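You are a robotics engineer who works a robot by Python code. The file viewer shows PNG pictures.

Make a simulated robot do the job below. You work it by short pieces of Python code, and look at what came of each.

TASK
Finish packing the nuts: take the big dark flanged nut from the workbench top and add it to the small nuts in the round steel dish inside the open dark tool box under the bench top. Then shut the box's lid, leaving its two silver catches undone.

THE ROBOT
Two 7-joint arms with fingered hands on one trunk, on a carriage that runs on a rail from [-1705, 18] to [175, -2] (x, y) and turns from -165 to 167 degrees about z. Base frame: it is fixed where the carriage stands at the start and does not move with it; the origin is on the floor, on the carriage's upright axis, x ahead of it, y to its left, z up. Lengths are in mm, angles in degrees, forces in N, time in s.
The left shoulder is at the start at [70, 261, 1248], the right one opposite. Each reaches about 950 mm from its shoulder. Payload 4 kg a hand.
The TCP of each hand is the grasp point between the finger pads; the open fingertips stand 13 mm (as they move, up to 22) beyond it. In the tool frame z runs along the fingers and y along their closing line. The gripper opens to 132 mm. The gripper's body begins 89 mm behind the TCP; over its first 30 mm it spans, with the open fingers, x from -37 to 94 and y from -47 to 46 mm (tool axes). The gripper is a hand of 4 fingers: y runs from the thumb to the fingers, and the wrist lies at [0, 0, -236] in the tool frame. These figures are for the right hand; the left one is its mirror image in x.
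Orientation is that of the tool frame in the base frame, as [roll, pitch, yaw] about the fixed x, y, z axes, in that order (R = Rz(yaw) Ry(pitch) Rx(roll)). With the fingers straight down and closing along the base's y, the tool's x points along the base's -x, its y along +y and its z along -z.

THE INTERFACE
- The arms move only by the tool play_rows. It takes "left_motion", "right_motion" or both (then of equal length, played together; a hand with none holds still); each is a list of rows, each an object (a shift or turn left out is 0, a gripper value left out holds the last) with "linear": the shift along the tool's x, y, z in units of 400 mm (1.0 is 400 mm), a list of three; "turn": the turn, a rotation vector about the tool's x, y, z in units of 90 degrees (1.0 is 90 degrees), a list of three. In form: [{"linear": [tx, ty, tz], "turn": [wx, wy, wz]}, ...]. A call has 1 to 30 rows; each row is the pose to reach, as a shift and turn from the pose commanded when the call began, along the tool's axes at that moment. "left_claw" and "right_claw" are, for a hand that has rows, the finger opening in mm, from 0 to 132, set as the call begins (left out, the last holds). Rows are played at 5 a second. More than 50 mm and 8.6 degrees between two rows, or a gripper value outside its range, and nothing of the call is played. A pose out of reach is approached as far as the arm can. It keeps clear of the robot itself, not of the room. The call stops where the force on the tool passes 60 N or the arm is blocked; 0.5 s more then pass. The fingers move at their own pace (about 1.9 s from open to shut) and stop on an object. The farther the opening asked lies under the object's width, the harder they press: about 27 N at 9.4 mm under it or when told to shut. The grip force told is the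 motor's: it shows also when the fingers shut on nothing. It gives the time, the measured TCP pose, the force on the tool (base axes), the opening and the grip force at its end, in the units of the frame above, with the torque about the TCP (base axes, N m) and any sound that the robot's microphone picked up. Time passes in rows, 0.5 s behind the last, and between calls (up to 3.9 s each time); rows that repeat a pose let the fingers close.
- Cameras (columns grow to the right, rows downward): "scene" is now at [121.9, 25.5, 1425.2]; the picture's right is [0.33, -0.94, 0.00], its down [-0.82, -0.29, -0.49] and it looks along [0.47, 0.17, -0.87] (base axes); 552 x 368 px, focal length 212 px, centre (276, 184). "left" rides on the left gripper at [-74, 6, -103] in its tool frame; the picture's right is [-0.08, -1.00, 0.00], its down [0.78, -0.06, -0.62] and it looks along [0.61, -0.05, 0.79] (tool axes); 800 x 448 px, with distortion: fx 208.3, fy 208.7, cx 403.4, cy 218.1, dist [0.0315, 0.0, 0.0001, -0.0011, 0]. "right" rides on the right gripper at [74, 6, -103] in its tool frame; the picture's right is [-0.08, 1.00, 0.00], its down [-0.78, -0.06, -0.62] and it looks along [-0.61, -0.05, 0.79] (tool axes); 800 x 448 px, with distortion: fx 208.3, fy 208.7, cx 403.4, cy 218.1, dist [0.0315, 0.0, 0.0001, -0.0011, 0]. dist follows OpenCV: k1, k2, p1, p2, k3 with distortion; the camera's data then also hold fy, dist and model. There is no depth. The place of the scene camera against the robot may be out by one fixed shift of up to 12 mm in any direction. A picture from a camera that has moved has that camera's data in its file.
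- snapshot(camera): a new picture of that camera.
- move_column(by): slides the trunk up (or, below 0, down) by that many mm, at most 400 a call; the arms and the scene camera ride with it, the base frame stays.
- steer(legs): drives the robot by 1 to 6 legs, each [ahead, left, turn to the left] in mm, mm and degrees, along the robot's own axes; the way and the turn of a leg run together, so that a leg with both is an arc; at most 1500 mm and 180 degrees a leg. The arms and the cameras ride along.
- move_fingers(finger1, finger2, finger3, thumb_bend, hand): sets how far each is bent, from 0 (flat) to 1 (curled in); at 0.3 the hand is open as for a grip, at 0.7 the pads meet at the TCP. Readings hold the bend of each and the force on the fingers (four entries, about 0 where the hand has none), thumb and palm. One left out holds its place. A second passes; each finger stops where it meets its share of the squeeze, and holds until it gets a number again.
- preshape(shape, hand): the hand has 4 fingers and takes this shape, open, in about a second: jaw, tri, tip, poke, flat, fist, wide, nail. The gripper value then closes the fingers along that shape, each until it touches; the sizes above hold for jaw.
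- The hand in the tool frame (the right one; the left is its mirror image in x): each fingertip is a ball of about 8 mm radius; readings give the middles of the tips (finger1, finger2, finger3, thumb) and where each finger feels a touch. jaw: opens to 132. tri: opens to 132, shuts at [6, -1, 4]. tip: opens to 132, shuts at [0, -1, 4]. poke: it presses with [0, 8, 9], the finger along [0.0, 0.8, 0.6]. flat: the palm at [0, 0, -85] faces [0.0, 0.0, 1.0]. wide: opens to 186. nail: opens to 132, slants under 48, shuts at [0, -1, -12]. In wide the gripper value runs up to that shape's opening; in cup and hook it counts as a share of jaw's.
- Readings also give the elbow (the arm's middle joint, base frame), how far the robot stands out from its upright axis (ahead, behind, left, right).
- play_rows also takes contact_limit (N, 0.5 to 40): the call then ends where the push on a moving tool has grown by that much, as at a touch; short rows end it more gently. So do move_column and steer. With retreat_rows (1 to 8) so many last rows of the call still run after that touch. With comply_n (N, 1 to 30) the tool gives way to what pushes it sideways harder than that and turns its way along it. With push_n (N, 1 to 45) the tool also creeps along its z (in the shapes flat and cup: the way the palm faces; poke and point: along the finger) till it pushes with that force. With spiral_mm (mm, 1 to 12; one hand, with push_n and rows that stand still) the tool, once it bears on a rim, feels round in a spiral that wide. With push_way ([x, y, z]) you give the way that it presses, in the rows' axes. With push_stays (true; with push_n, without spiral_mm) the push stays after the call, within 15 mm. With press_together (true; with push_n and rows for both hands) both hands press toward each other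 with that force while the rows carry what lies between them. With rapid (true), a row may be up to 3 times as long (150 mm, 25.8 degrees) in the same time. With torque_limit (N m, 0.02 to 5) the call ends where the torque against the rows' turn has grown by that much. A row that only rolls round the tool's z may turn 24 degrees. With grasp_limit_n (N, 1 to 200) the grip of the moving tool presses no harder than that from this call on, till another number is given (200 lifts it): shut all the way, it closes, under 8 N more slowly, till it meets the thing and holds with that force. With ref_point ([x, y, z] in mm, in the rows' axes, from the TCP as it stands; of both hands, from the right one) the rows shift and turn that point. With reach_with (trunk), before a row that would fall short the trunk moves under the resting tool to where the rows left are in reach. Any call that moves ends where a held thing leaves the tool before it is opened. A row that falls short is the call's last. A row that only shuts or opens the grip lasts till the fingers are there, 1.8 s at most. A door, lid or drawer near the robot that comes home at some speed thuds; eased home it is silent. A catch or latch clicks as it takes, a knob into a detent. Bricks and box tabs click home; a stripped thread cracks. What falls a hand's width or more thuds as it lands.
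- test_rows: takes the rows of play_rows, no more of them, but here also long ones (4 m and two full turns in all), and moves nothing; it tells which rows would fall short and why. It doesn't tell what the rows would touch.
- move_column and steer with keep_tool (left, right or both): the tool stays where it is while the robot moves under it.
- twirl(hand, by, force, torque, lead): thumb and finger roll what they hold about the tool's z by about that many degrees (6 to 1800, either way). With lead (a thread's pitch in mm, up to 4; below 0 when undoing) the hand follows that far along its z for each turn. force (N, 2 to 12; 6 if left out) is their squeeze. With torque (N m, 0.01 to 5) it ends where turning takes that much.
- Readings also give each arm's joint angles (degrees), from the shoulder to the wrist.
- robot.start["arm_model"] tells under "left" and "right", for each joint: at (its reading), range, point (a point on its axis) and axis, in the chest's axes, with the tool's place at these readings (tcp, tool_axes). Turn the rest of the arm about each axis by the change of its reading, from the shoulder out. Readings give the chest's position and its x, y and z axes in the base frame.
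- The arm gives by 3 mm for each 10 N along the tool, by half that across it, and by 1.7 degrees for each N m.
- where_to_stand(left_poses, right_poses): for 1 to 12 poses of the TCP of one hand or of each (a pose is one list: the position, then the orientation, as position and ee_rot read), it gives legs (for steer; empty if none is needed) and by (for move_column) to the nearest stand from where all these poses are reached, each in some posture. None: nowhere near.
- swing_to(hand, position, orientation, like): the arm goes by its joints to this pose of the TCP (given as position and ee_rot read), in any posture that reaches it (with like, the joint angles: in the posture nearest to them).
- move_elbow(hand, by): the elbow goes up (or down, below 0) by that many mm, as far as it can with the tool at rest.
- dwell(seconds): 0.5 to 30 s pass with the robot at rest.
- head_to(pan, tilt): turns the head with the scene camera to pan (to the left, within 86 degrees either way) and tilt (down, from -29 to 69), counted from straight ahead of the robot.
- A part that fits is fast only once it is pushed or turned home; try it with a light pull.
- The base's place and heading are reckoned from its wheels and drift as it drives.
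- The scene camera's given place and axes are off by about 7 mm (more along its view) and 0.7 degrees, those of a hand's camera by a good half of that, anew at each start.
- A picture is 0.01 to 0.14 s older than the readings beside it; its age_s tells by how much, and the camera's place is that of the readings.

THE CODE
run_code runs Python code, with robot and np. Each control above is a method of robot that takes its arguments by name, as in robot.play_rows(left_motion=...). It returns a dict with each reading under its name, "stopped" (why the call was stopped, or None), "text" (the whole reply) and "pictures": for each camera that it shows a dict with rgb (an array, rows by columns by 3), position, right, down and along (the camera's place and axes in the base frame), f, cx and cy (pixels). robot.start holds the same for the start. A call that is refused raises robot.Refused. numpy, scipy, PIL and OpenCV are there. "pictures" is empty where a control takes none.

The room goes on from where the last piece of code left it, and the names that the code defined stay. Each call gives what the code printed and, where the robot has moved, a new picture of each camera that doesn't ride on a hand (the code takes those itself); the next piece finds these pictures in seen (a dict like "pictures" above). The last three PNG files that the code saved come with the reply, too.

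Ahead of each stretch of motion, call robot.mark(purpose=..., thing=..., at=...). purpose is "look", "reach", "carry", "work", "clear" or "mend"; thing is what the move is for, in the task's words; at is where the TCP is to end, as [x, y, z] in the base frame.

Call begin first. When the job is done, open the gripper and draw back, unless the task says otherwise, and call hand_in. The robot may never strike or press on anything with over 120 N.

Request:
begin()

```text
The code runs in /workdir/runs/start0.
t: 0.0
left_position: [549.5, 211.0, 1097.4]
left_ee_rot: [-180.0, 0.0, -180.0]
left_force: [0.3, 0.1, -0.1]
left_wrist_torque: [0.0, -0.03, 0.0]
left_grip_width: 131.7
left_grip_force: 0.0
left_shape: jaw
left_bend: [0.3, 0.3, 0.3, 0.3]
left_finger forces: [0.1, 0.0, 0.0, 0.0, 0.1, 0.0]
left_fingertips: [[-23.2, 73.9, 5.7], [-0.2, 73.8, 4.4], [22.6, 74.0, 4.6], [-0.4, -75.5, 4.0]]
left_joint angles: [88.6, 40.3, -74.1, 91.3, -90.7, 105.0, -39.2]
left_elbow: [374.0, 479.4, 1248.1]
right_position: [516.4, -213.6, 1180.4]
right_ee_rot: [179.9, 0.0, 180.0]
right_force: [0.4, -0.1, 0.9]
right_wrist_torque: [-0.02, -0.01, -0.02]
right_grip_width: 131.7
right_grip_force: 0.0
right_shape: jaw
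right_bend: [0.3, 0.3, 0.3, 0.3]
right_finger forces: [0.1, 0.0, 0.0, 0.0, 0.1, 0.0]
right_fingertips: [[22.9, 73.8, 5.0], [-0.1, 72.8, 4.7], [-24.1, 74.1, 5.6], [0.3, -74.6, 4.2]]
right_joint angles: [94.3, 42.4, -65.8, 117.0, 106.1, -112.4, -11.5]
right_elbow: [362.7, -494.2, 1284.0]
trunk travel left (down, up): [-725.0, 215.0]
robot x, y, heading: [-2.4, -0.7, 0.0]
stands out: [652.0, 1916.0, 558.0, 568.0]
chest position: [0.1, -0.6, 1247.8]
chest axes: [[1.0, 0.0, 0.0], [0.0, 1.0, 0.0], [0.0, 0.0, 1.0]]
head pan, tilt: [19.5, 60.3]
at 0 s; pictures: scene
```

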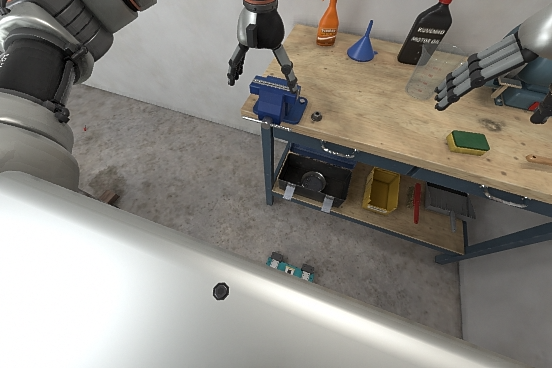

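```python
import numpy as np, json
from PIL import Image
print(robot.start.keys())
for k,v in robot.start.items():
    if k not in ('pictures',): print(k, v if k!='text' else '')
P={}
for c in ['scene','left','right']:
    r=robot.snapshot(camera=c)
    p=r['pictures'][c]; P[c]=p
    print(c,{k:v for k,v in p.items() if k!='rgb'})
    im=Image.fromarray(p['rgb']); im.resize((im.width*2,im.height*2),Image.LANCZOS).save(f'{c}0.png')
```

```text
dict_keys(['stopped', 'text', 't', 'left_position', 'left_ee_rot', 'left_force', 'left_wrist_torque', 'left_grip_width', 'left_grip_force', 'left_shape', 'left_bend', 'left_finger forces', 'left_fingertips', 'left_joint angles', 'left_elbow', 'right_position', 'right_ee_rot', 'right_force', 'right_wrist_torque', 'right_grip_width', 'right_grip_force', 'right_shape', 'right_bend', 'right_finger forces', 'right_fingertips', 'right_joint angles', 'right_elbow', 'trunk travel left (down, up)', 'robot x, y, heading', 'stands out', 'chest position', 'chest axes', 'head pan, tilt', 'pictures', 'arm_model'])
stopped None
text 
t 0.0
left_position [549.5, 211.0, 1097.4]
left_ee_rot [-180.0, 0.0, -180.0]
left_force [0.3, 0.1, -0.1]
left_wrist_torque [0.0, -0.03, 0.0]
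left_grip_width 131.7
left_grip_force 0.0
left_shape jaw
left_bend [0.3, 0.3, 0.3, 0.3]
left_finger forces [0.1, 0.0, 0.0, 0.0, 0.1, 0.0]
left_fingertips [[-23.2, 73.9, 5.7], [-0.2, 73.8, 4.4], [22.6, 74.0, 4.6], [-0.4, -75.5, 4.0]]
left_joint angles [88.6, 40.3, -74.1, 91.3, -90.7, 105.0, -39.2]
left_elbow [374.0, 479.4, 1248.1]
right_position [516.4, -213.6, 1180.4]
right_ee_rot [179.9, 0.0, 180.0]
right_force [0.4, -0.1, 0.9]
right_wrist_torque [-0.02, -0.01, -0.02]
right_grip_width 131.7
right_grip_force 0.0
right_shape jaw
right_bend [0.3, 0.3, 0.3, 0.3]
right_finger forces [0.1, 0.0, 0.0, 0.0, 0.1, 0.0]
right_fingertips [[22.9, 73.8, 5.0], [-0.1, 72.8, 4.7], [-24.1, 74.1, 5.6], [0.3, -74.6, 4.2]]
right_joint angles [94.3, 42.4, -65.8, 117.0, 106.1, -112.4, -11.5]
right_elbow [362.7, -494.2, 1284.0]
trunk travel left (down, up) [-725.0, 215.0]
robot x, y, heading [-2.4, -0.7, 0.0]
stands out [652.0, 1916.0, 558.0, 568.0]
chest position [0.1, -0.6, 1247.8]
chest axes [[1.0, 0.0, 0.0], [0.0, 1.0, 0.0], [0.0, 0.0, 1.0]]
head pan, tilt [19.5, 60.3]
arm_model {'left': {'at': [88.62, 40.29, -74.1, 91.34, -90.71, 105.03, -39.17], 'range': [[-66.0, 170.0], [-23.0, 147.0], [-147.0, 147.0], [2.0, 144.0], [-164.0, 164.0], [-115.0, 115.0], [-172.0, 172.0]], 'point': [[70.0, 187.9, 0.0], [70.0, 261.0, 0.0], [155.2, 333.3, -2.0], [373.8, 479.0, 1.3], [462.7, 419.5, 28.3], [549.6, 210.5, 86.6], [549.6, 210.5, 31.6]], 'axis': [[0.0, -1.0, 0.0], [0.024, 0.0, 0.9997], [-0.7626, -0.6467, 0.0183], [0.154, -0.209, -0.9657], [-0.6104, 0.7485, -0.2593], [0.775, 0.6319, -0.0003], [0.0003, 0.0002, 1.0]], 'slides': [False, False, False, False, False, False, False], 'tcp': [549.6, 210.4, -149.7], 'tool_axes': [[-1.0, -0.0004, 0.0003], [-0.0004, 1.0, -0.0002], [-0.0003, -0.0002, -1.0]]}, 'right':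 {'at': [94.33, 42.38, -65.75, 117.02, 106.12, -112.37, -11.47], 'range': [[-66.0, 170.0], [-23.0, 147.0], [-147.0, 147.0], [2.0, 144.0], [-164.0, 164.0], [-115.0, 115.0], [-172.0, 172.0]], 'point': [[70.0, -188.0, 0.0], [70.0, -261.1, 0.0], [152.3, -336.4, 6.2], [362.7, -491.1, 35.0], [411.0, -404.5, 83.3], [515.7, -213.7, 168.9], [515.7, -213.7, 113.9]], 'axis': [[0.0, -1.0, 0.0], [0.0754, 0.0, -0.9972], [0.7366, -0.674, 0.0557], [-0.3448, -0.3034, 0.8883], [0.1837, 0.9062, 0.3808], [0.9801, -0.1987, 0.0], [0.0001, 0.0003, -1.0]], 'slides': [False, False, False, False, False, False, False], 'tcp': [515.7, -213.7, -67.4], 'tool_axes': [[-1.0, -0.0002, -0.0001], [-0.0002, 1.0, 0.0003], [0.0001, 0.0003, -1.0]]}}
scene {'position': array([ 121.9,   25.5, 1425.2]), 'right': array([ 0.334 , -0.9426,  0.    ]), 'down': array([-0.819 , -0.2902, -0.495 ]), 'along': array([ 0.4666,  0.1653, -0.8689]), 'f': 212.5, 'cx': 276.0, 'cy': 184.0, 'age_s': 0.05}
left {'position': array([ 625.1,  216.4, 1201.3]), 'right': array([ 7.74e-02, -9.97e-01, -6.00e-04]), 'down': array([-0.7842, -0.0613,  0.6175]), 'along': array([-0.6156, -0.0473, -0.7866]), 'f': 208.3, 'cx': 403.4, 'cy': 218.1, 'fy': 208.7, 'dist': array([ 0.0315,  0.    ,  0.0001, -0.0011,  0.    ]), 'model': 'radial', 'age_s': 0.034}
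right {'position': array([ 440.9, -206.2, 1284. ]), 'right': array([7.73e-02, 9.97e-01, 2.00e-04]), 'down': array([ 0.7847, -0.0611,  0.6169]), 'along': array([ 0.6151, -0.0475, -0.7871]), 'f': 208.3, 'cx': 403.4, 'cy': 218.1, 'fy': 208.7, 'dist': array([ 0.0315,  0.    ,  0.0001, -0.0011,  0.    ]), 'model': 'radial', 'age_s': 0.038}
at 0 s; pictures: scene0.png, left0.png, right0.png
```

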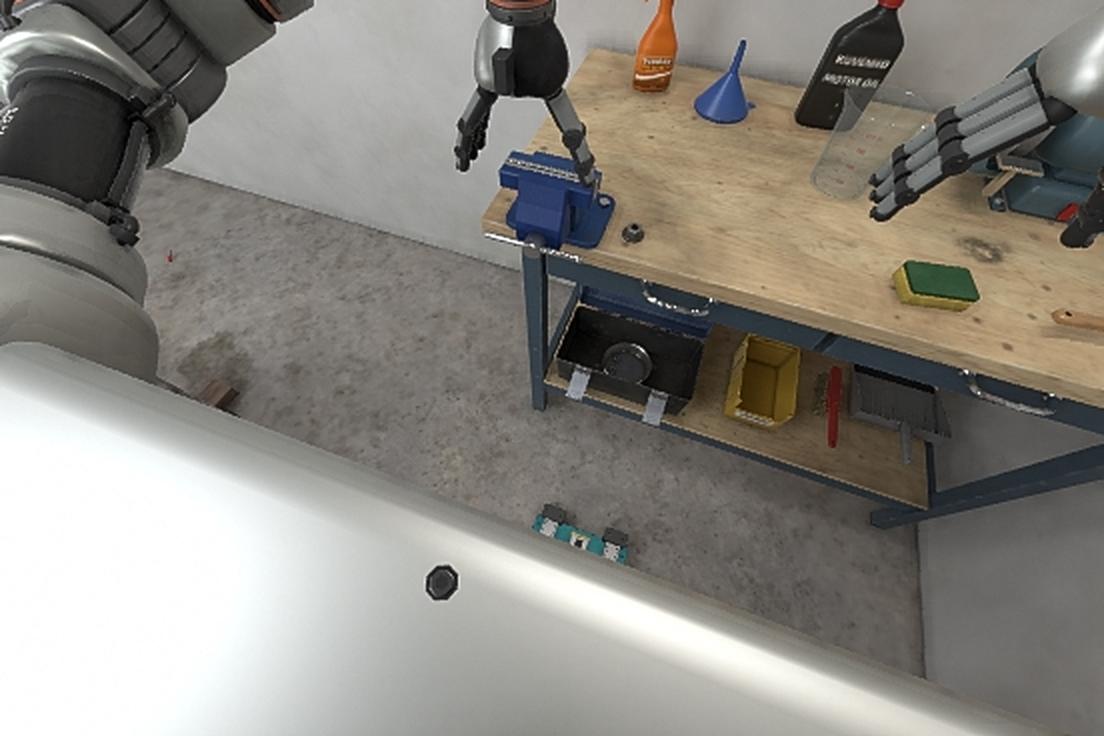

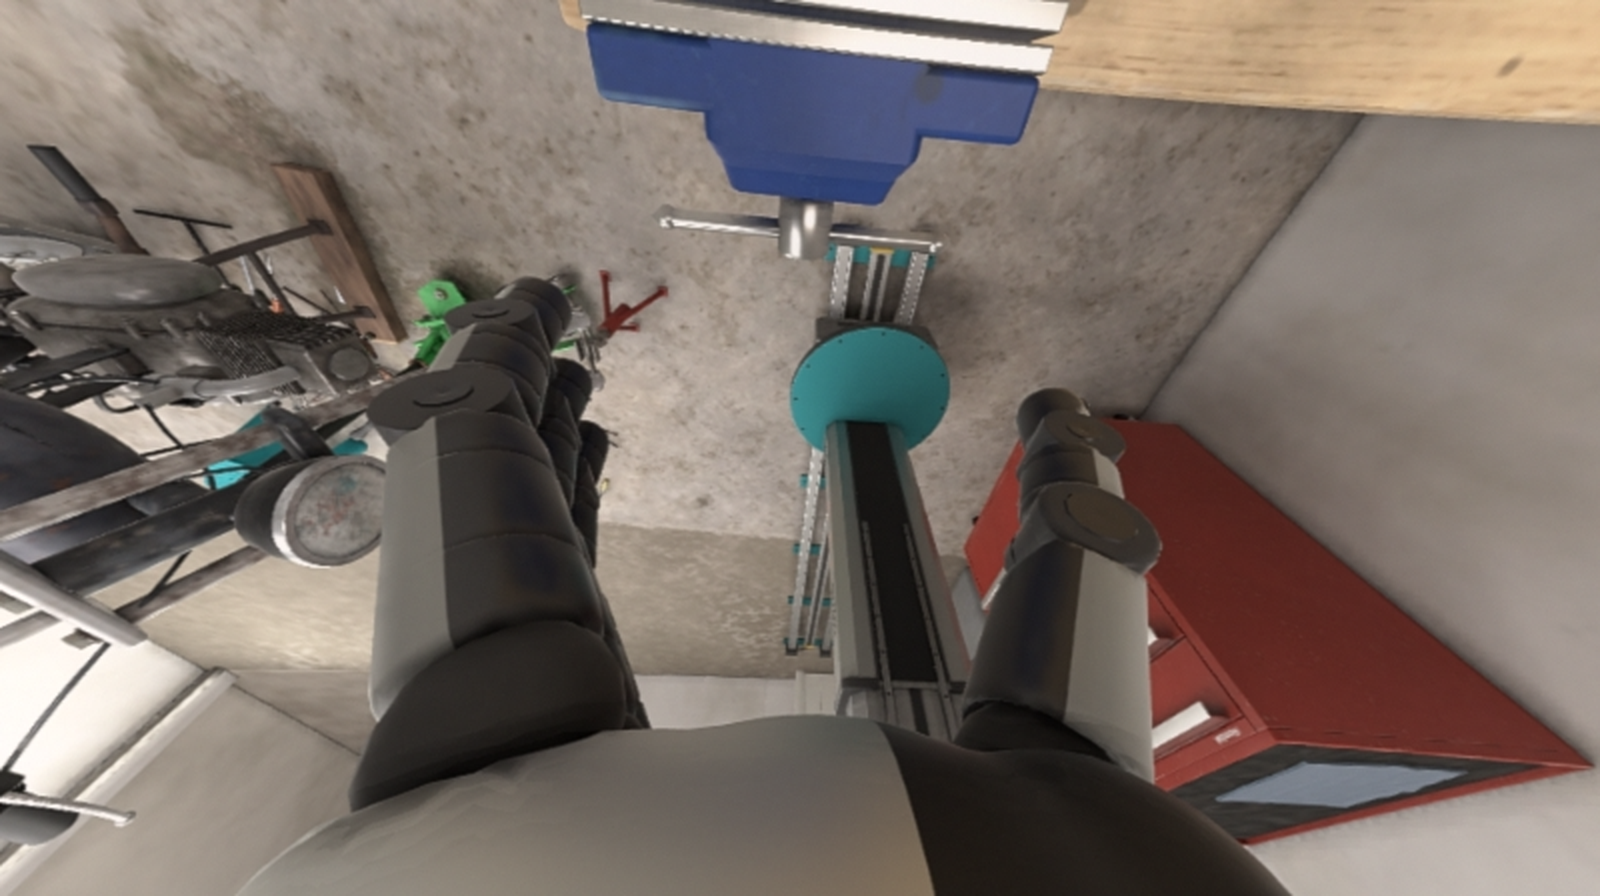

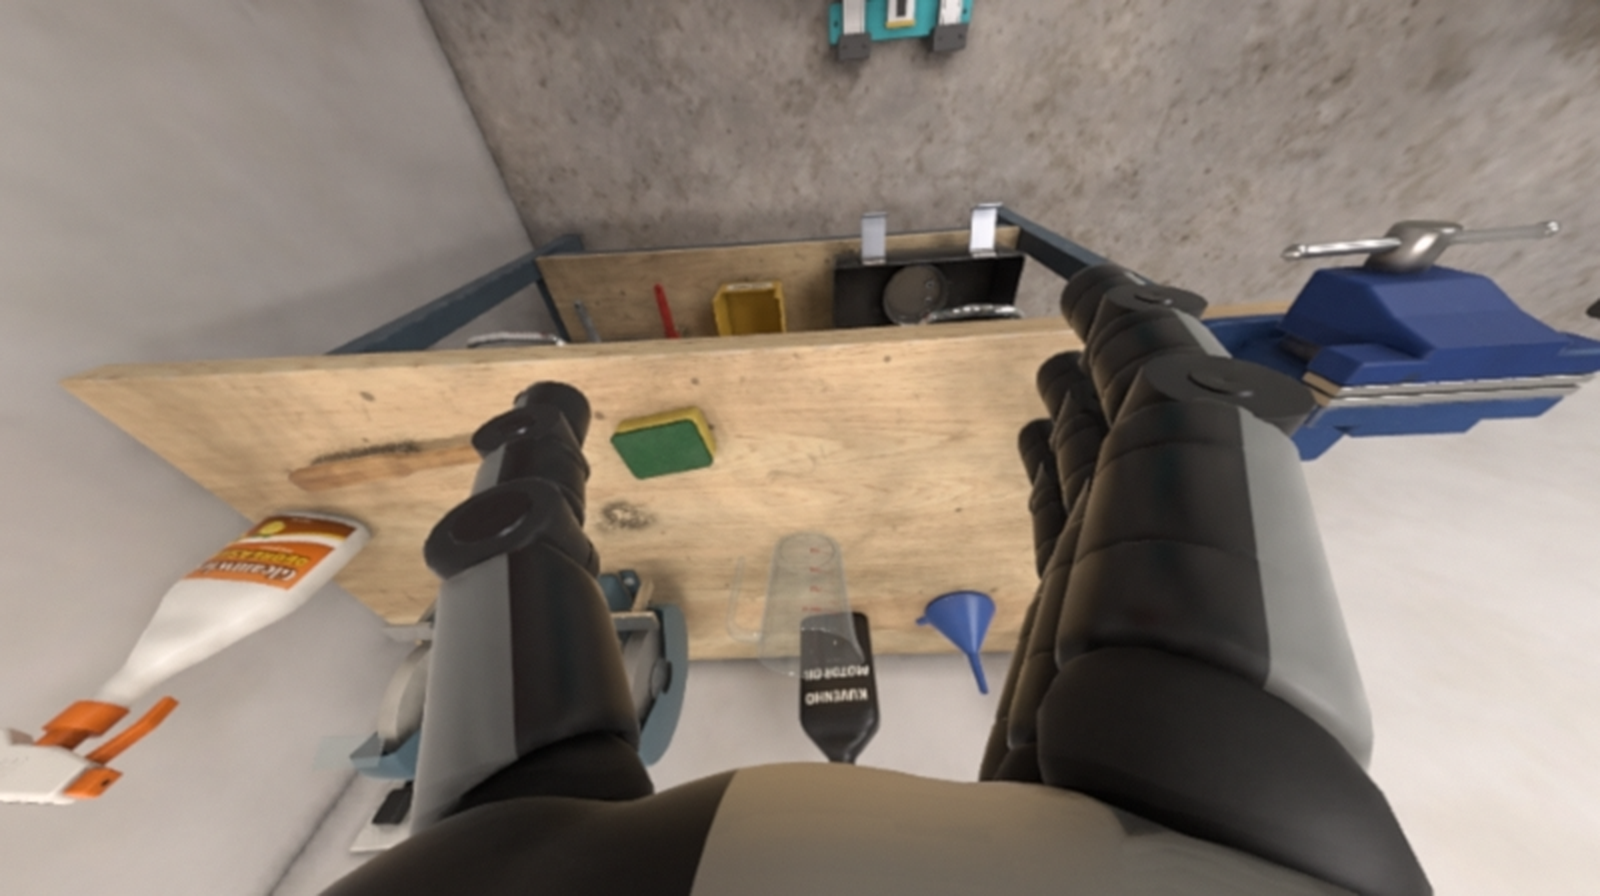

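```python
import cv2
from scipy.spatial.transform import Rotation as Rot
def ray(p,u,v):
    f=p['f']; fy=p.get('fy',f)
    if 'dist' in p:
        K=np.array([[f,0,p['cx']],[0,fy,p['cy']],[0,0,1.]])
        x,y=cv2.undistortPointsIter(np.array([[[u,v]]],float),K,np.array(p['dist'],float),None,None,(cv2.TERM_CRITERIA_COUNT|cv2.TERM_CRITERIA_EPS,100,1e-9))[0,0]
    else:
        x,y=(u-p['cx'])/f,(v-p['cy'])/fy
    d=x*np.array(p['right'])+y*np.array(p['down'])+np.array(p['along'])
    return np.array(p['position'],float),d/np.linalg.norm(d)
def proj(p,X):
    X=np.array(X,float)-p['position']
    z=X@p['along']; x=X@p['right']/z; y=X@p['down']/z
    if 'dist' in p:
        k1,k2,p1,p2,k3=p['dist']; r2=x*x+y*y
        s=1+k1*r2+k2*r2*r2
        x,y=x*s+2*p1*x*y+p2*(r2+2*x*x), y*s+p1*(r2+2*y*y)+2*p2*x*y
    return np.array([p['cx']+p['f']*x,p['cy']+p.get('fy',p['f'])*y])
def tri(obs):
    A=np.zeros((3,3));b=np.zeros(3);rs=[]
    for p,u,v in obs:
        o,d=ray(p,u,v); M=np.eye(3)-np.outer(d,d); A+=M;b+=M@o; rs.append((o,d))
    X=np.linalg.solve(A,b)
    return X.round(1),[round(float(np.linalg.norm(np.cross(X-o,d))),1) for o,d in rs]
def onz(p,u,v,z):
    o,d=ray(p,u,v); return (o+d*(z-o[2])/d[2]).round(1)
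def crop(p,box,s,name,gain=1.0,gamma=1.0,grid=10,marks=None):
    from PIL import ImageDraw
    x0,y0,x1,y1=box
    a=p['rgb'][y0:y1,x0:x1].astype(float)/255
    a=np.clip((a**gamma)*gain,0,1)
    im=Image.fromarray((a*255).astype(np.uint8)).resize(((x1-x0)*s,(y1-y0)*s),Image.BICUBIC)
    d=ImageDraw.Draw(im)
    if grid:
        for x in range((x0+grid-1)//grid*grid,x1,grid):
            X=(x-x0+0.5)*s; d.line([X,0,X,8],fill=(255,255,0)); d.text((X+2,8),str(x),fill=(255,255,0))
        for y in range((y0+grid-1)//grid*grid,y1,grid):
            Y=(y-y0+0.5)*s; d.line([0,Y,8,Y],fill=(255,255,0)); d.text((10,Y-5),str(y),fill=(255,255,0))
    for m in (marks or []):
        u,v=proj(p,m); X=(u-x0+.5)*s;Y=(v-y0+.5)*s
        d.line([X-5,Y,X+5,Y],fill=(255,0,0)); d.line([X,Y-5,X,Y+5],fill=(255,0,0))
    im.save(name)
crop(P['scene'],(235,70,375,220),8,'a.png',gamma=0.7)
crop(P['right'],(400,85,560,185),8,'b.png',gamma=0.7)
crop(P['scene'],(340,110,552,270),6,'c.png',gamma=0.8)
```

```text
at 0 s; pictures: a.png, b.png, c.png
```

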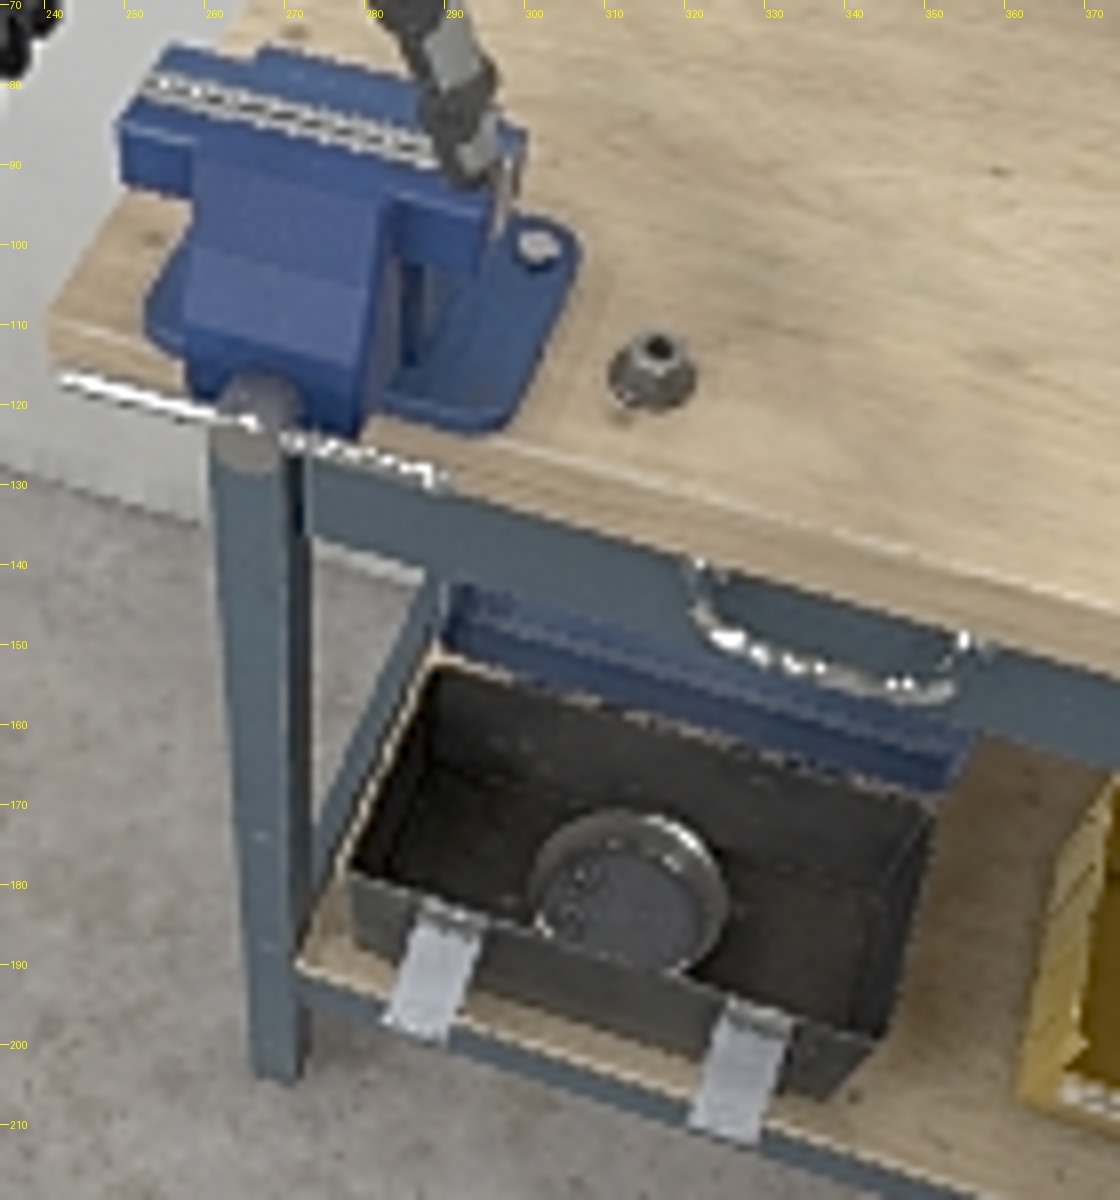

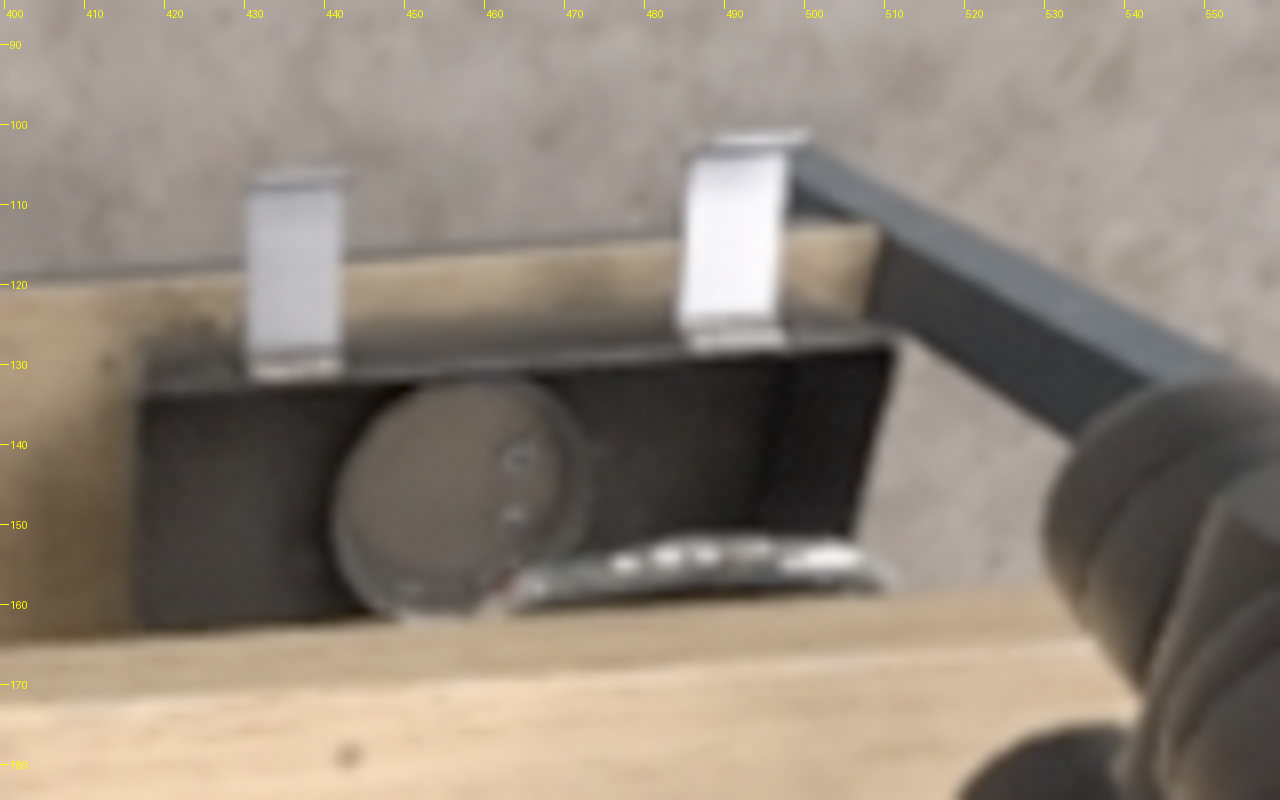

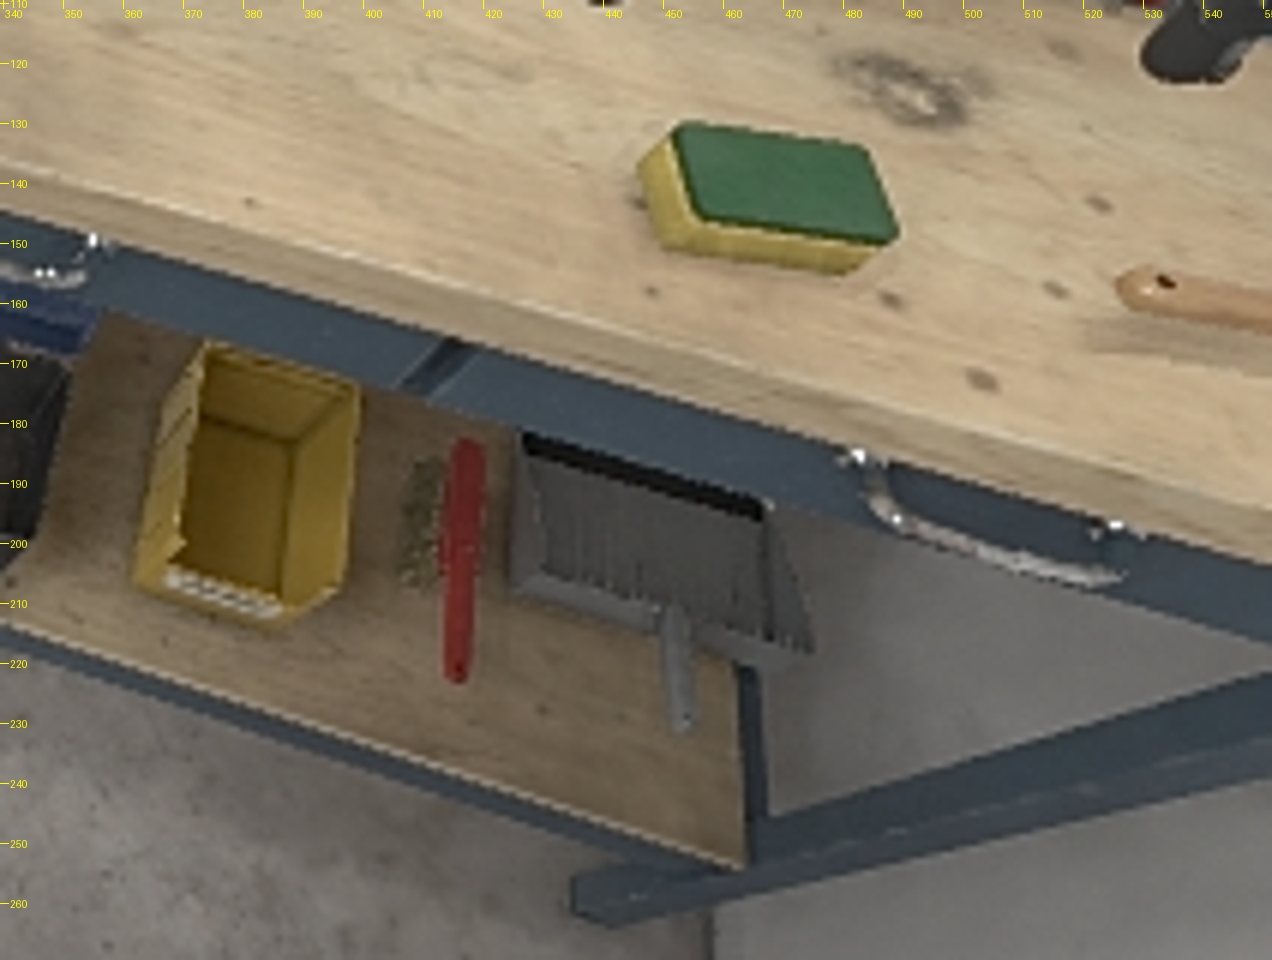

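```python
S,R_,L_=P['scene'],P['right'],P['left']
crop(R_,(20,100,420,280),4,'a.png',grid=20)
def t(n,a,b): print(n,*tri([(S,*a),(R_,*b)]))
t('box FL top',(277.7,178.3),(511.5,127.2))
t('box FR top',(345,199),(416.5,134))
t('dish',(313,181.5),(456.8,147))
t('spot',(381,143.2),(443,179))
t('spot2',(448,158),(347.3,190.3))
t('stain',(491,124.5),(312,257.5))
t('shelf FL',(271.5,190),(509.5,112.5))
t('shelf FR',(464,254),(269,129))
t('catchL tip',(286,198.5),(492,103))
t('catchR tip',(325,211),(436.3,107))
t('catchL base',(291,183.5),(491,126))
t('catchR base',(329,196),(436.3,130))
```

```text
box FL top [721.4 224.8 370.7] [6.7, 6.7]
box FR top [ 711.3 -165.7  385.5] [7.8, 7.8]
dish [812.2  25.6 298.6] [8.5, 8.5]
spot [ 645.3 -139.8  908. ] [3.6, 3.6]
spot2 [ 654.4 -336.   909. ] [3.3, 3.3]
stain [ 850.9 -478.3  908.4] [4.3, 4.3]
shelf FL [692.5 254.  257.9] [7.6, 7.6]
shelf FR [ 672.5 -834.8  269.5] [3.9, 3.9]
catchL tip [633.1 142.9 331.3] [7.0, 7.0]
catchR tip [624.4 -82.3 349.6] [6.9, 6.9]
catchL base [708.6 139.4 377.6] [8.7, 8.7]
catchR base [706.4 -81.9 372.7] [8.7, 8.7]
at 0 s; pictures: a.png
```

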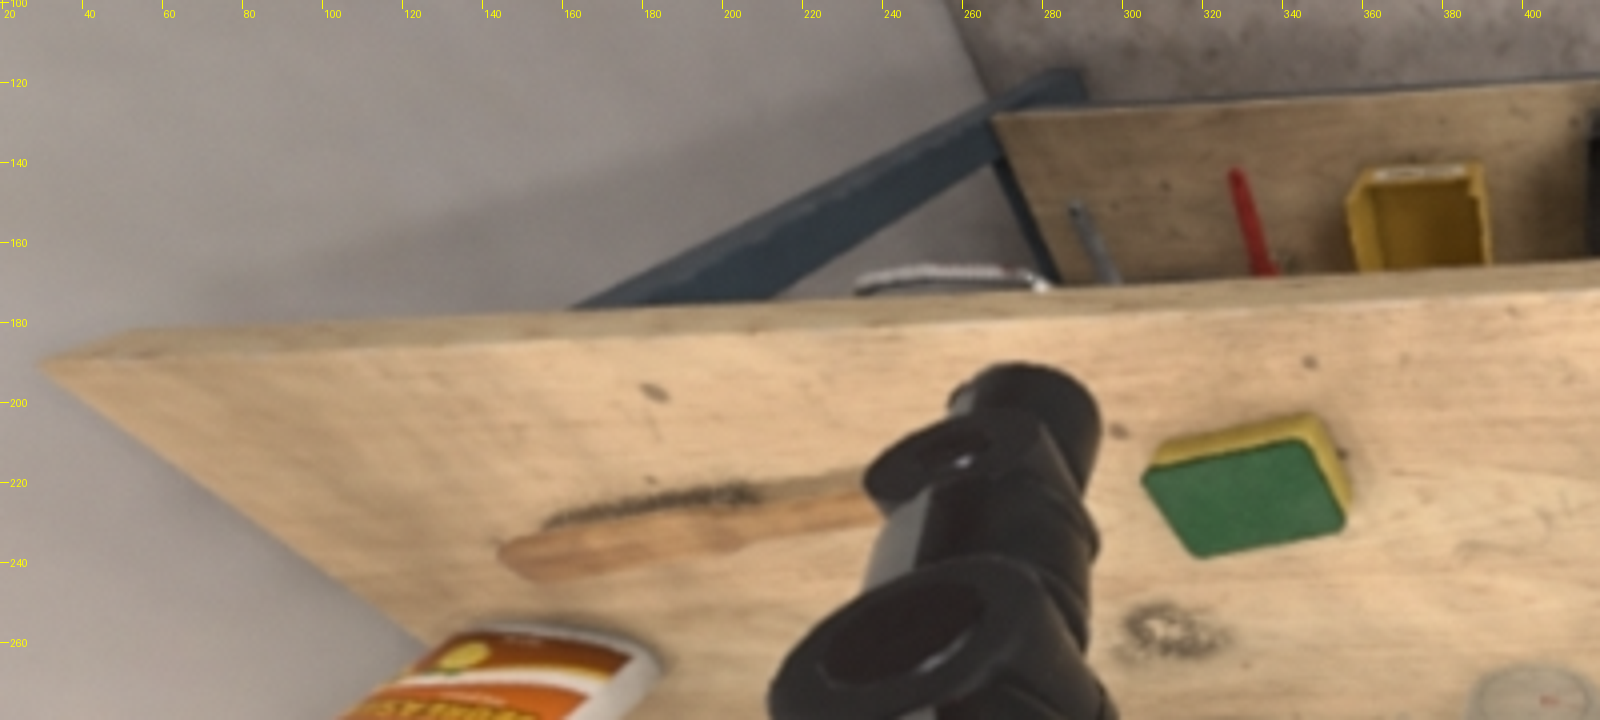

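```python
print('nut',onz(S,316,116.3,908), onz(S,316.7,112.8,924), onz(S,310.5,116.3,908),onz(S,321.5,116.3,908))
print('vice base',onz(S,306.5,101,915),onz(S,297,122,915))
print('edge',onz(S,240.5,109.5,905),onz(S,300,125,905),onz(S,370,144,905),onz(S,550,194,905))
crop(R_,(590,90,800,250),6,'a.png',gamma=0.8)
crop(L_,(270,0,570,150),5,'b.png',grid=20)
crop(S,(300,100,335,130),24,'c.png',grid=5)
```

```text
nut [696.7  83.9 908. ] [695.8  84.  924. ] [690.4 101.7 908. ] [703.   66.2 908. ]
vice base [752.1 133.8 915. ] [642.  135.9 915. ]
edge [644.  343.1 905. ] [642.3 124.6 905. ] [ 637.3 -106.6  905. ] [ 622.6 -594.7  905. ]
at 0 s; pictures: a.png, b.png, c.png
```

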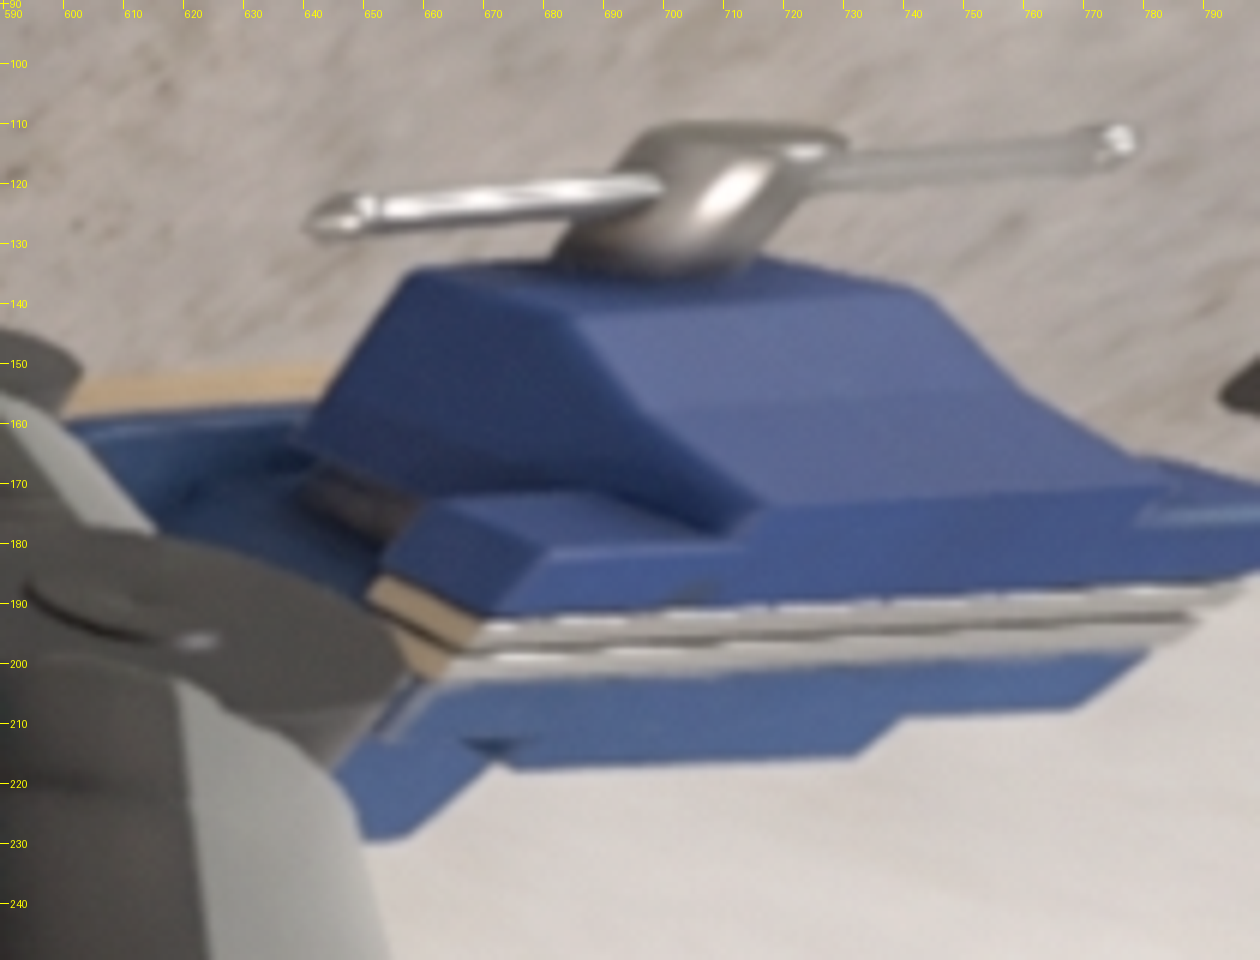

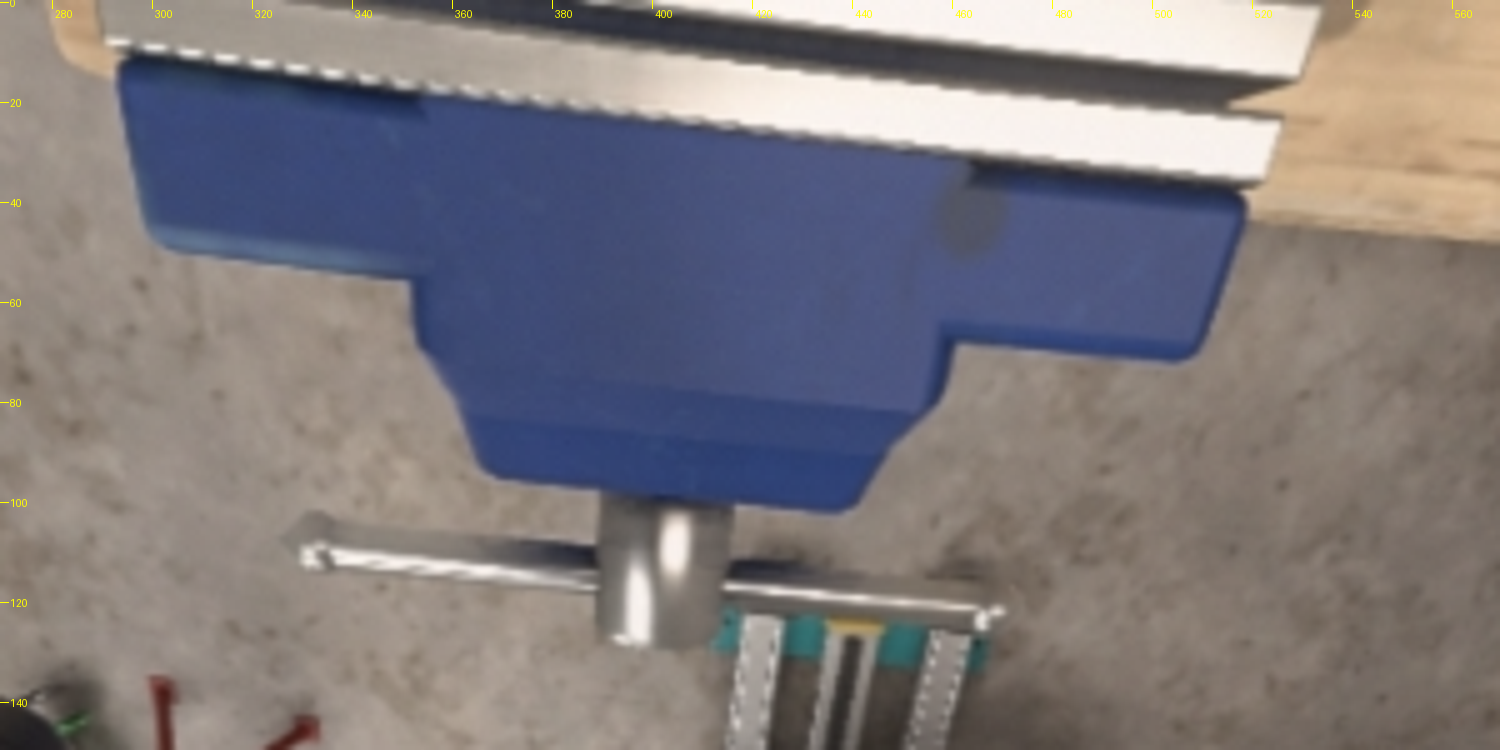

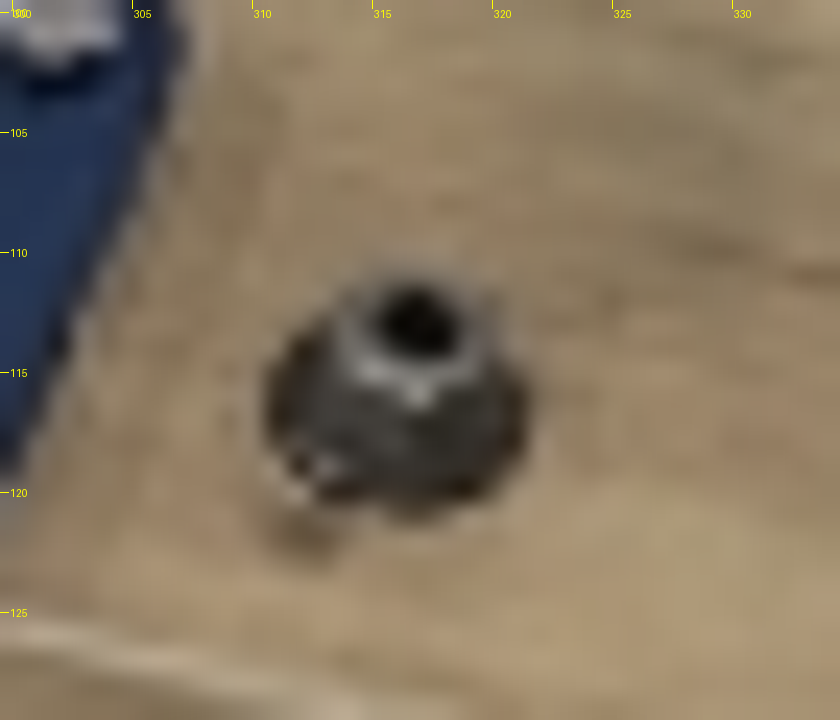

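```python
print('jaw end',tri([(L_,526,23),(R_,667,197)]), 'other',tri([(L_,290.5,-4),(S,252.5,80)]))
print('handle R',tri([(L_,467,122.5),(R_,645,125.5),(S,288.5,129)]))
print('handle L',tri([(L_,332,109),(R_,774,113.5),(S,243,117)]))
print('handle R LR',tri([(L_,467,122.5),(R_,645,125.5)]))
state=dict(robot.start)
def Rm(e): return Rot.from_euler('xyz',e,degrees=True).as_matrix()
def eul(R): return Rot.from_matrix(R).as_euler('xyz',degrees=True).round(1).tolist()
def frame(z,y):
    z=np.array(z,float);z/=np.linalg.norm(z);y=np.array(y,float);y-=z*(y@z);y/=np.linalg.norm(y)
    return np.column_stack([np.cross(y,z),y,z])
def down(a): # fingers' side toward heading a (deg)
    return frame([0,0,-1],[np.cos(np.radians(a)),np.sin(np.radians(a)),0])
def row(p0,R0,p,R):
    return {'linear':(R0.T@(np.array(p,float)-p0)/400).tolist(),'turn':(Rot.from_matrix(R0.T@R).as_rotvec(degrees=True)/90).tolist()}
cmd={h:(np.array(state[h+'_position']),Rm(state[h+'_ee_rot'])) for h in ('left','right')}
for a in (90,135,160,180):
    p0,R0=cmd['right']
    r=robot.test_rows(right_motion=[row(p0,R0,[640,0,1100],down((90+a)/2)),row(p0,R0,[692,84,1000],down(a)),row(p0,R0,[692,84,912],down(a))])
    print(a,r['text'])
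```

```text
jaw end (array([ 637.8,  146.6, 1028.3]), [5.3, 5.3]) other (array([ 642.1,  281.6, 1032.4]), [1.7, 1.7])
handle R (array([565.1, 142.2, 950.1]), [4.7, 7.0, 3.6])
handle L (array([565.6, 291.7, 952.1]), [6.4, 7.3, 2.2])
handle R LR (array([563.7, 141.6, 946.5]), [5.4, 5.4])
90 every row is in reach
right fingertips at the last pose, as now bent (base frame): [[668.0, 158.0, 906.0], [691.0, 158.0, 906.0], [714.0, 158.0, 906.0], [691.0, 9.0, 908.0]]
135 every row is in reach
right fingertips at the last pose, as now bent (base frame): [[623.0, 120.0, 906.0], [639.0, 136.0, 906.0], [655.0, 152.0, 906.0], [744.0, 31.0, 907.0]]
160 every row is in reach
right fingertips at the last pose, as now bent (base frame): [[614.0, 87.0, 906.0], [622.0, 109.0, 906.0], [630.0, 130.0, 906.0], [762.0, 58.0, 907.0]]
180 every row is in reach
right fingertips at the last pose, as now bent (base frame): [[617.0, 61.0, 906.0], [617.0, 84.0, 906.0], [617.0, 107.0, 906.0], [766.0, 84.0, 907.0]]
at 0 s; pictures: scene
```

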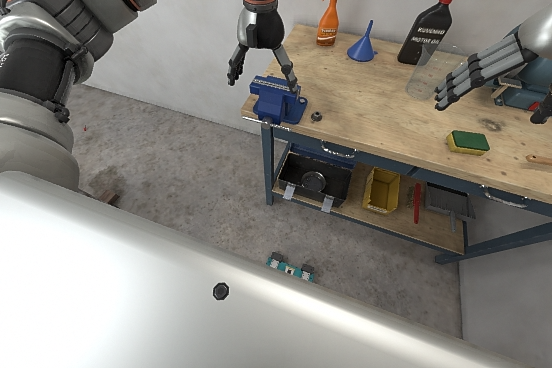

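```python
from scipy.spatial.transform import Slerp
from scipy.interpolate import BSpline
def bez(pts,s):
    pts=[np.array(p,float) for p in pts]
    while len(pts)>1: pts=[(1-s)*a+s*b for a,b in zip(pts[:-1],pts[1:])]
    return pts[0]
def ease(t): # trapezoid-like speed
    a=0.25
    v=1/(1-a)
    if t<a: return v*t*t/(2*a)
    if t>1-a: return 1-v*(1-t)**2/(2*a)
    return v*(t-a/2)
def path(h,pts,R1,n,rspan=(0,1)):
    p0,R0=cmd[h]
    ss=np.linspace(0,1,201); C=np.array([bez([p0]+list(pts),s) for s in ss])
    Ls=np.r_[0,np.cumsum(np.linalg.norm(np.diff(C,axis=0),axis=1))]
    rv=Rot.from_matrix(R0.T@R1).as_rotvec()
    out=[]
    for i in range(1,n+1):
        e=ease(i/n)
        p=np.array([np.interp(e*Ls[-1],Ls,C[:,k]) for k in range(3)]) if Ls[-1]>1e-6 else p0
        q=np.clip((e-rspan[0])/(rspan[1]-rspan[0]),0,1)
        out.append((p,R0@Rot.from_rotvec(rv*q).as_matrix()))
    return out
def rows(h,poses):
    p0,R0=cmd[h]; return [row(p0,R0,p,R) for p,R in poses]
def steps(h,poses):
    a=[cmd[h]]+poses
    return max(np.linalg.norm(b[0]-c[0]) for b,c in zip(a,a[1:])), max(np.degrees(Rot.from_matrix(b[1].T@c[1]).magnitude()) for b,c in zip(a,a[1:]))
def show(r,hs=('right',)):
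    print('t',r['t'],'stopped',r['stopped'])
    for h in hs:
        for k in ('position','ee_rot','force','wrist_torque','grip_width','grip_force','finger forces','fingertips','joint angles','elbow'):
            print(' ',h,k,r.get(h+'_'+k))
    for k in r:
        if k not in robot.start: print(' *',k,r[k])
    print('  chest',r.get('chest position'),'base',r.get('robot x, y, heading'))
def play(right=None,left=None,**kw):
    global state
    a={}
    if right: a['right_motion']=rows('right',right)
    if left: a['left_motion']=rows('left',left)
    r=robot.play_rows(**a,**kw); state=r
    for h,ps in (('right',right),('left',left)):
        if ps:
            if r['stopped'] or any(k in kw for k in('push_n','comply_n')): cmd[h]=(np.array(r[h+'_position']),Rm(r[h+'_ee_rot']))
            else: cmd[h]=ps[-1]
    return r
def snap(c):
    return robot.snapshot(camera=c)['pictures'][c]
def save(p,name,s=2,gamma=1.0):
    a=(255*(p['rgb']/255.)**gamma).astype(np.uint8)
    im=Image.fromarray(a); im.resize((im.width*s,im.height*s),Image.LANCZOS).save(name)
n=17
pr=path('right',[[640,-60,1170],[690,78,1120],[690,78,1005]],down(180),n,rspan=(0,0.95))
pl=path('left',[[380,380,1090]],cmd['left'][1],11); pl+= [pl[-1]]*(n-len(pl))
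print(steps('right',pr),steps('left',pl))
t_=robot.test_rows(right_motion=rows('right',pr),left_motion=rows('left',pl)); print(t_['text'])
```

```text
(np.float64(32.88439078489984), np.float64(7.430344159605394)) (np.float64(29.026699339811696), np.float64(0.0))
every row is in reach
left fingertips at the last pose, as now bent (base frame): [[403.0, 453.0, 1085.0], [380.0, 453.0, 1085.0], [357.0, 453.0, 1086.0], [380.0, 303.0, 1087.0]]
right fingertips at the last pose, as now bent (base frame): [[615.0, 55.0, 999.0], [615.0, 78.0, 999.0], [615.0, 101.0, 999.0], [764.0, 78.0, 1000.0]]
at 0 s; pictures: scene
```

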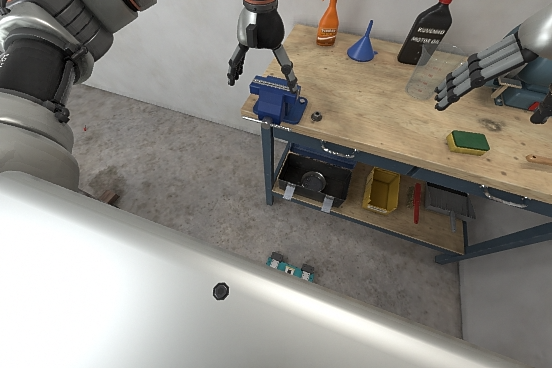

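```python
robot.mark(purpose='reach',thing='big dark flanged nut',at=[692,84,915])
r=play(right=pr,left=pl); show(r,('right','left'))
H1=snap('right'); save(H1,'a.png')
print(proj(H1,[692,84,915]))
u,v=proj(H1,[692,84,915]).astype(int)
crop(H1,(u-50,v-45,u+50,v+45),10,'b.png',gamma=0.8)
```

```text
t 3.8 stopped None
  right position [687.7, 76.9, 1003.5]
  right ee_rot [-180.0, -0.3, -90.2]
  right force [-0.2, 1.0, -0.9]
  right wrist_torque [0.01, 0.01, 0.0]
  right grip_width 131.7
  right grip_force 0.0
  right finger forces [0.1, 0.0, 0.0, 0.0, 0.1, 0.0]
  right fingertips [[22.9, 73.8, 5.0], [-0.1, 72.8, 4.7], [-24.1, 74.1, 5.6], [0.3, -74.6, 4.2]]
  right joint angles [88.2, -13.5, -87.5, 42.9, 86.4, -90.9, -123.4]
  right elbow [427.2, -143.0, 1238.1]
  left position [380.4, 379.3, 1090.4]
  left ee_rot [-180.0, 0.0, -180.0]
  left force [-0.5, 0.1, -0.3]
  left wrist_torque [0.03, 0.0, -0.01]
  left grip_width 131.7
  left grip_force 0.1
  left finger forces [0.0, 0.1, 0.0, 0.0, 0.1, 0.0]
  left fingertips [[-23.2, 73.9, 5.7], [-0.2, 73.8, 4.4], [22.6, 74.0, 4.6], [-0.4, -75.5, 4.0]]
  left joint angles [87.0, 79.7, -72.9, 121.6, -82.9, 102.3, -47.4]
  left elbow [168.3, 624.8, 1252.5]
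 * left joints allow a turn about the tool's z of [120.0, -220.0]
 * right joints allow a turn about the tool's z of [300.0, -40.0]
  chest [0.1, -0.7, 1247.9] base [-2.4, -0.7, 0.0]
[399.81081899 159.64575191]
at 4 s; pictures: scene, a.png, b.png
```

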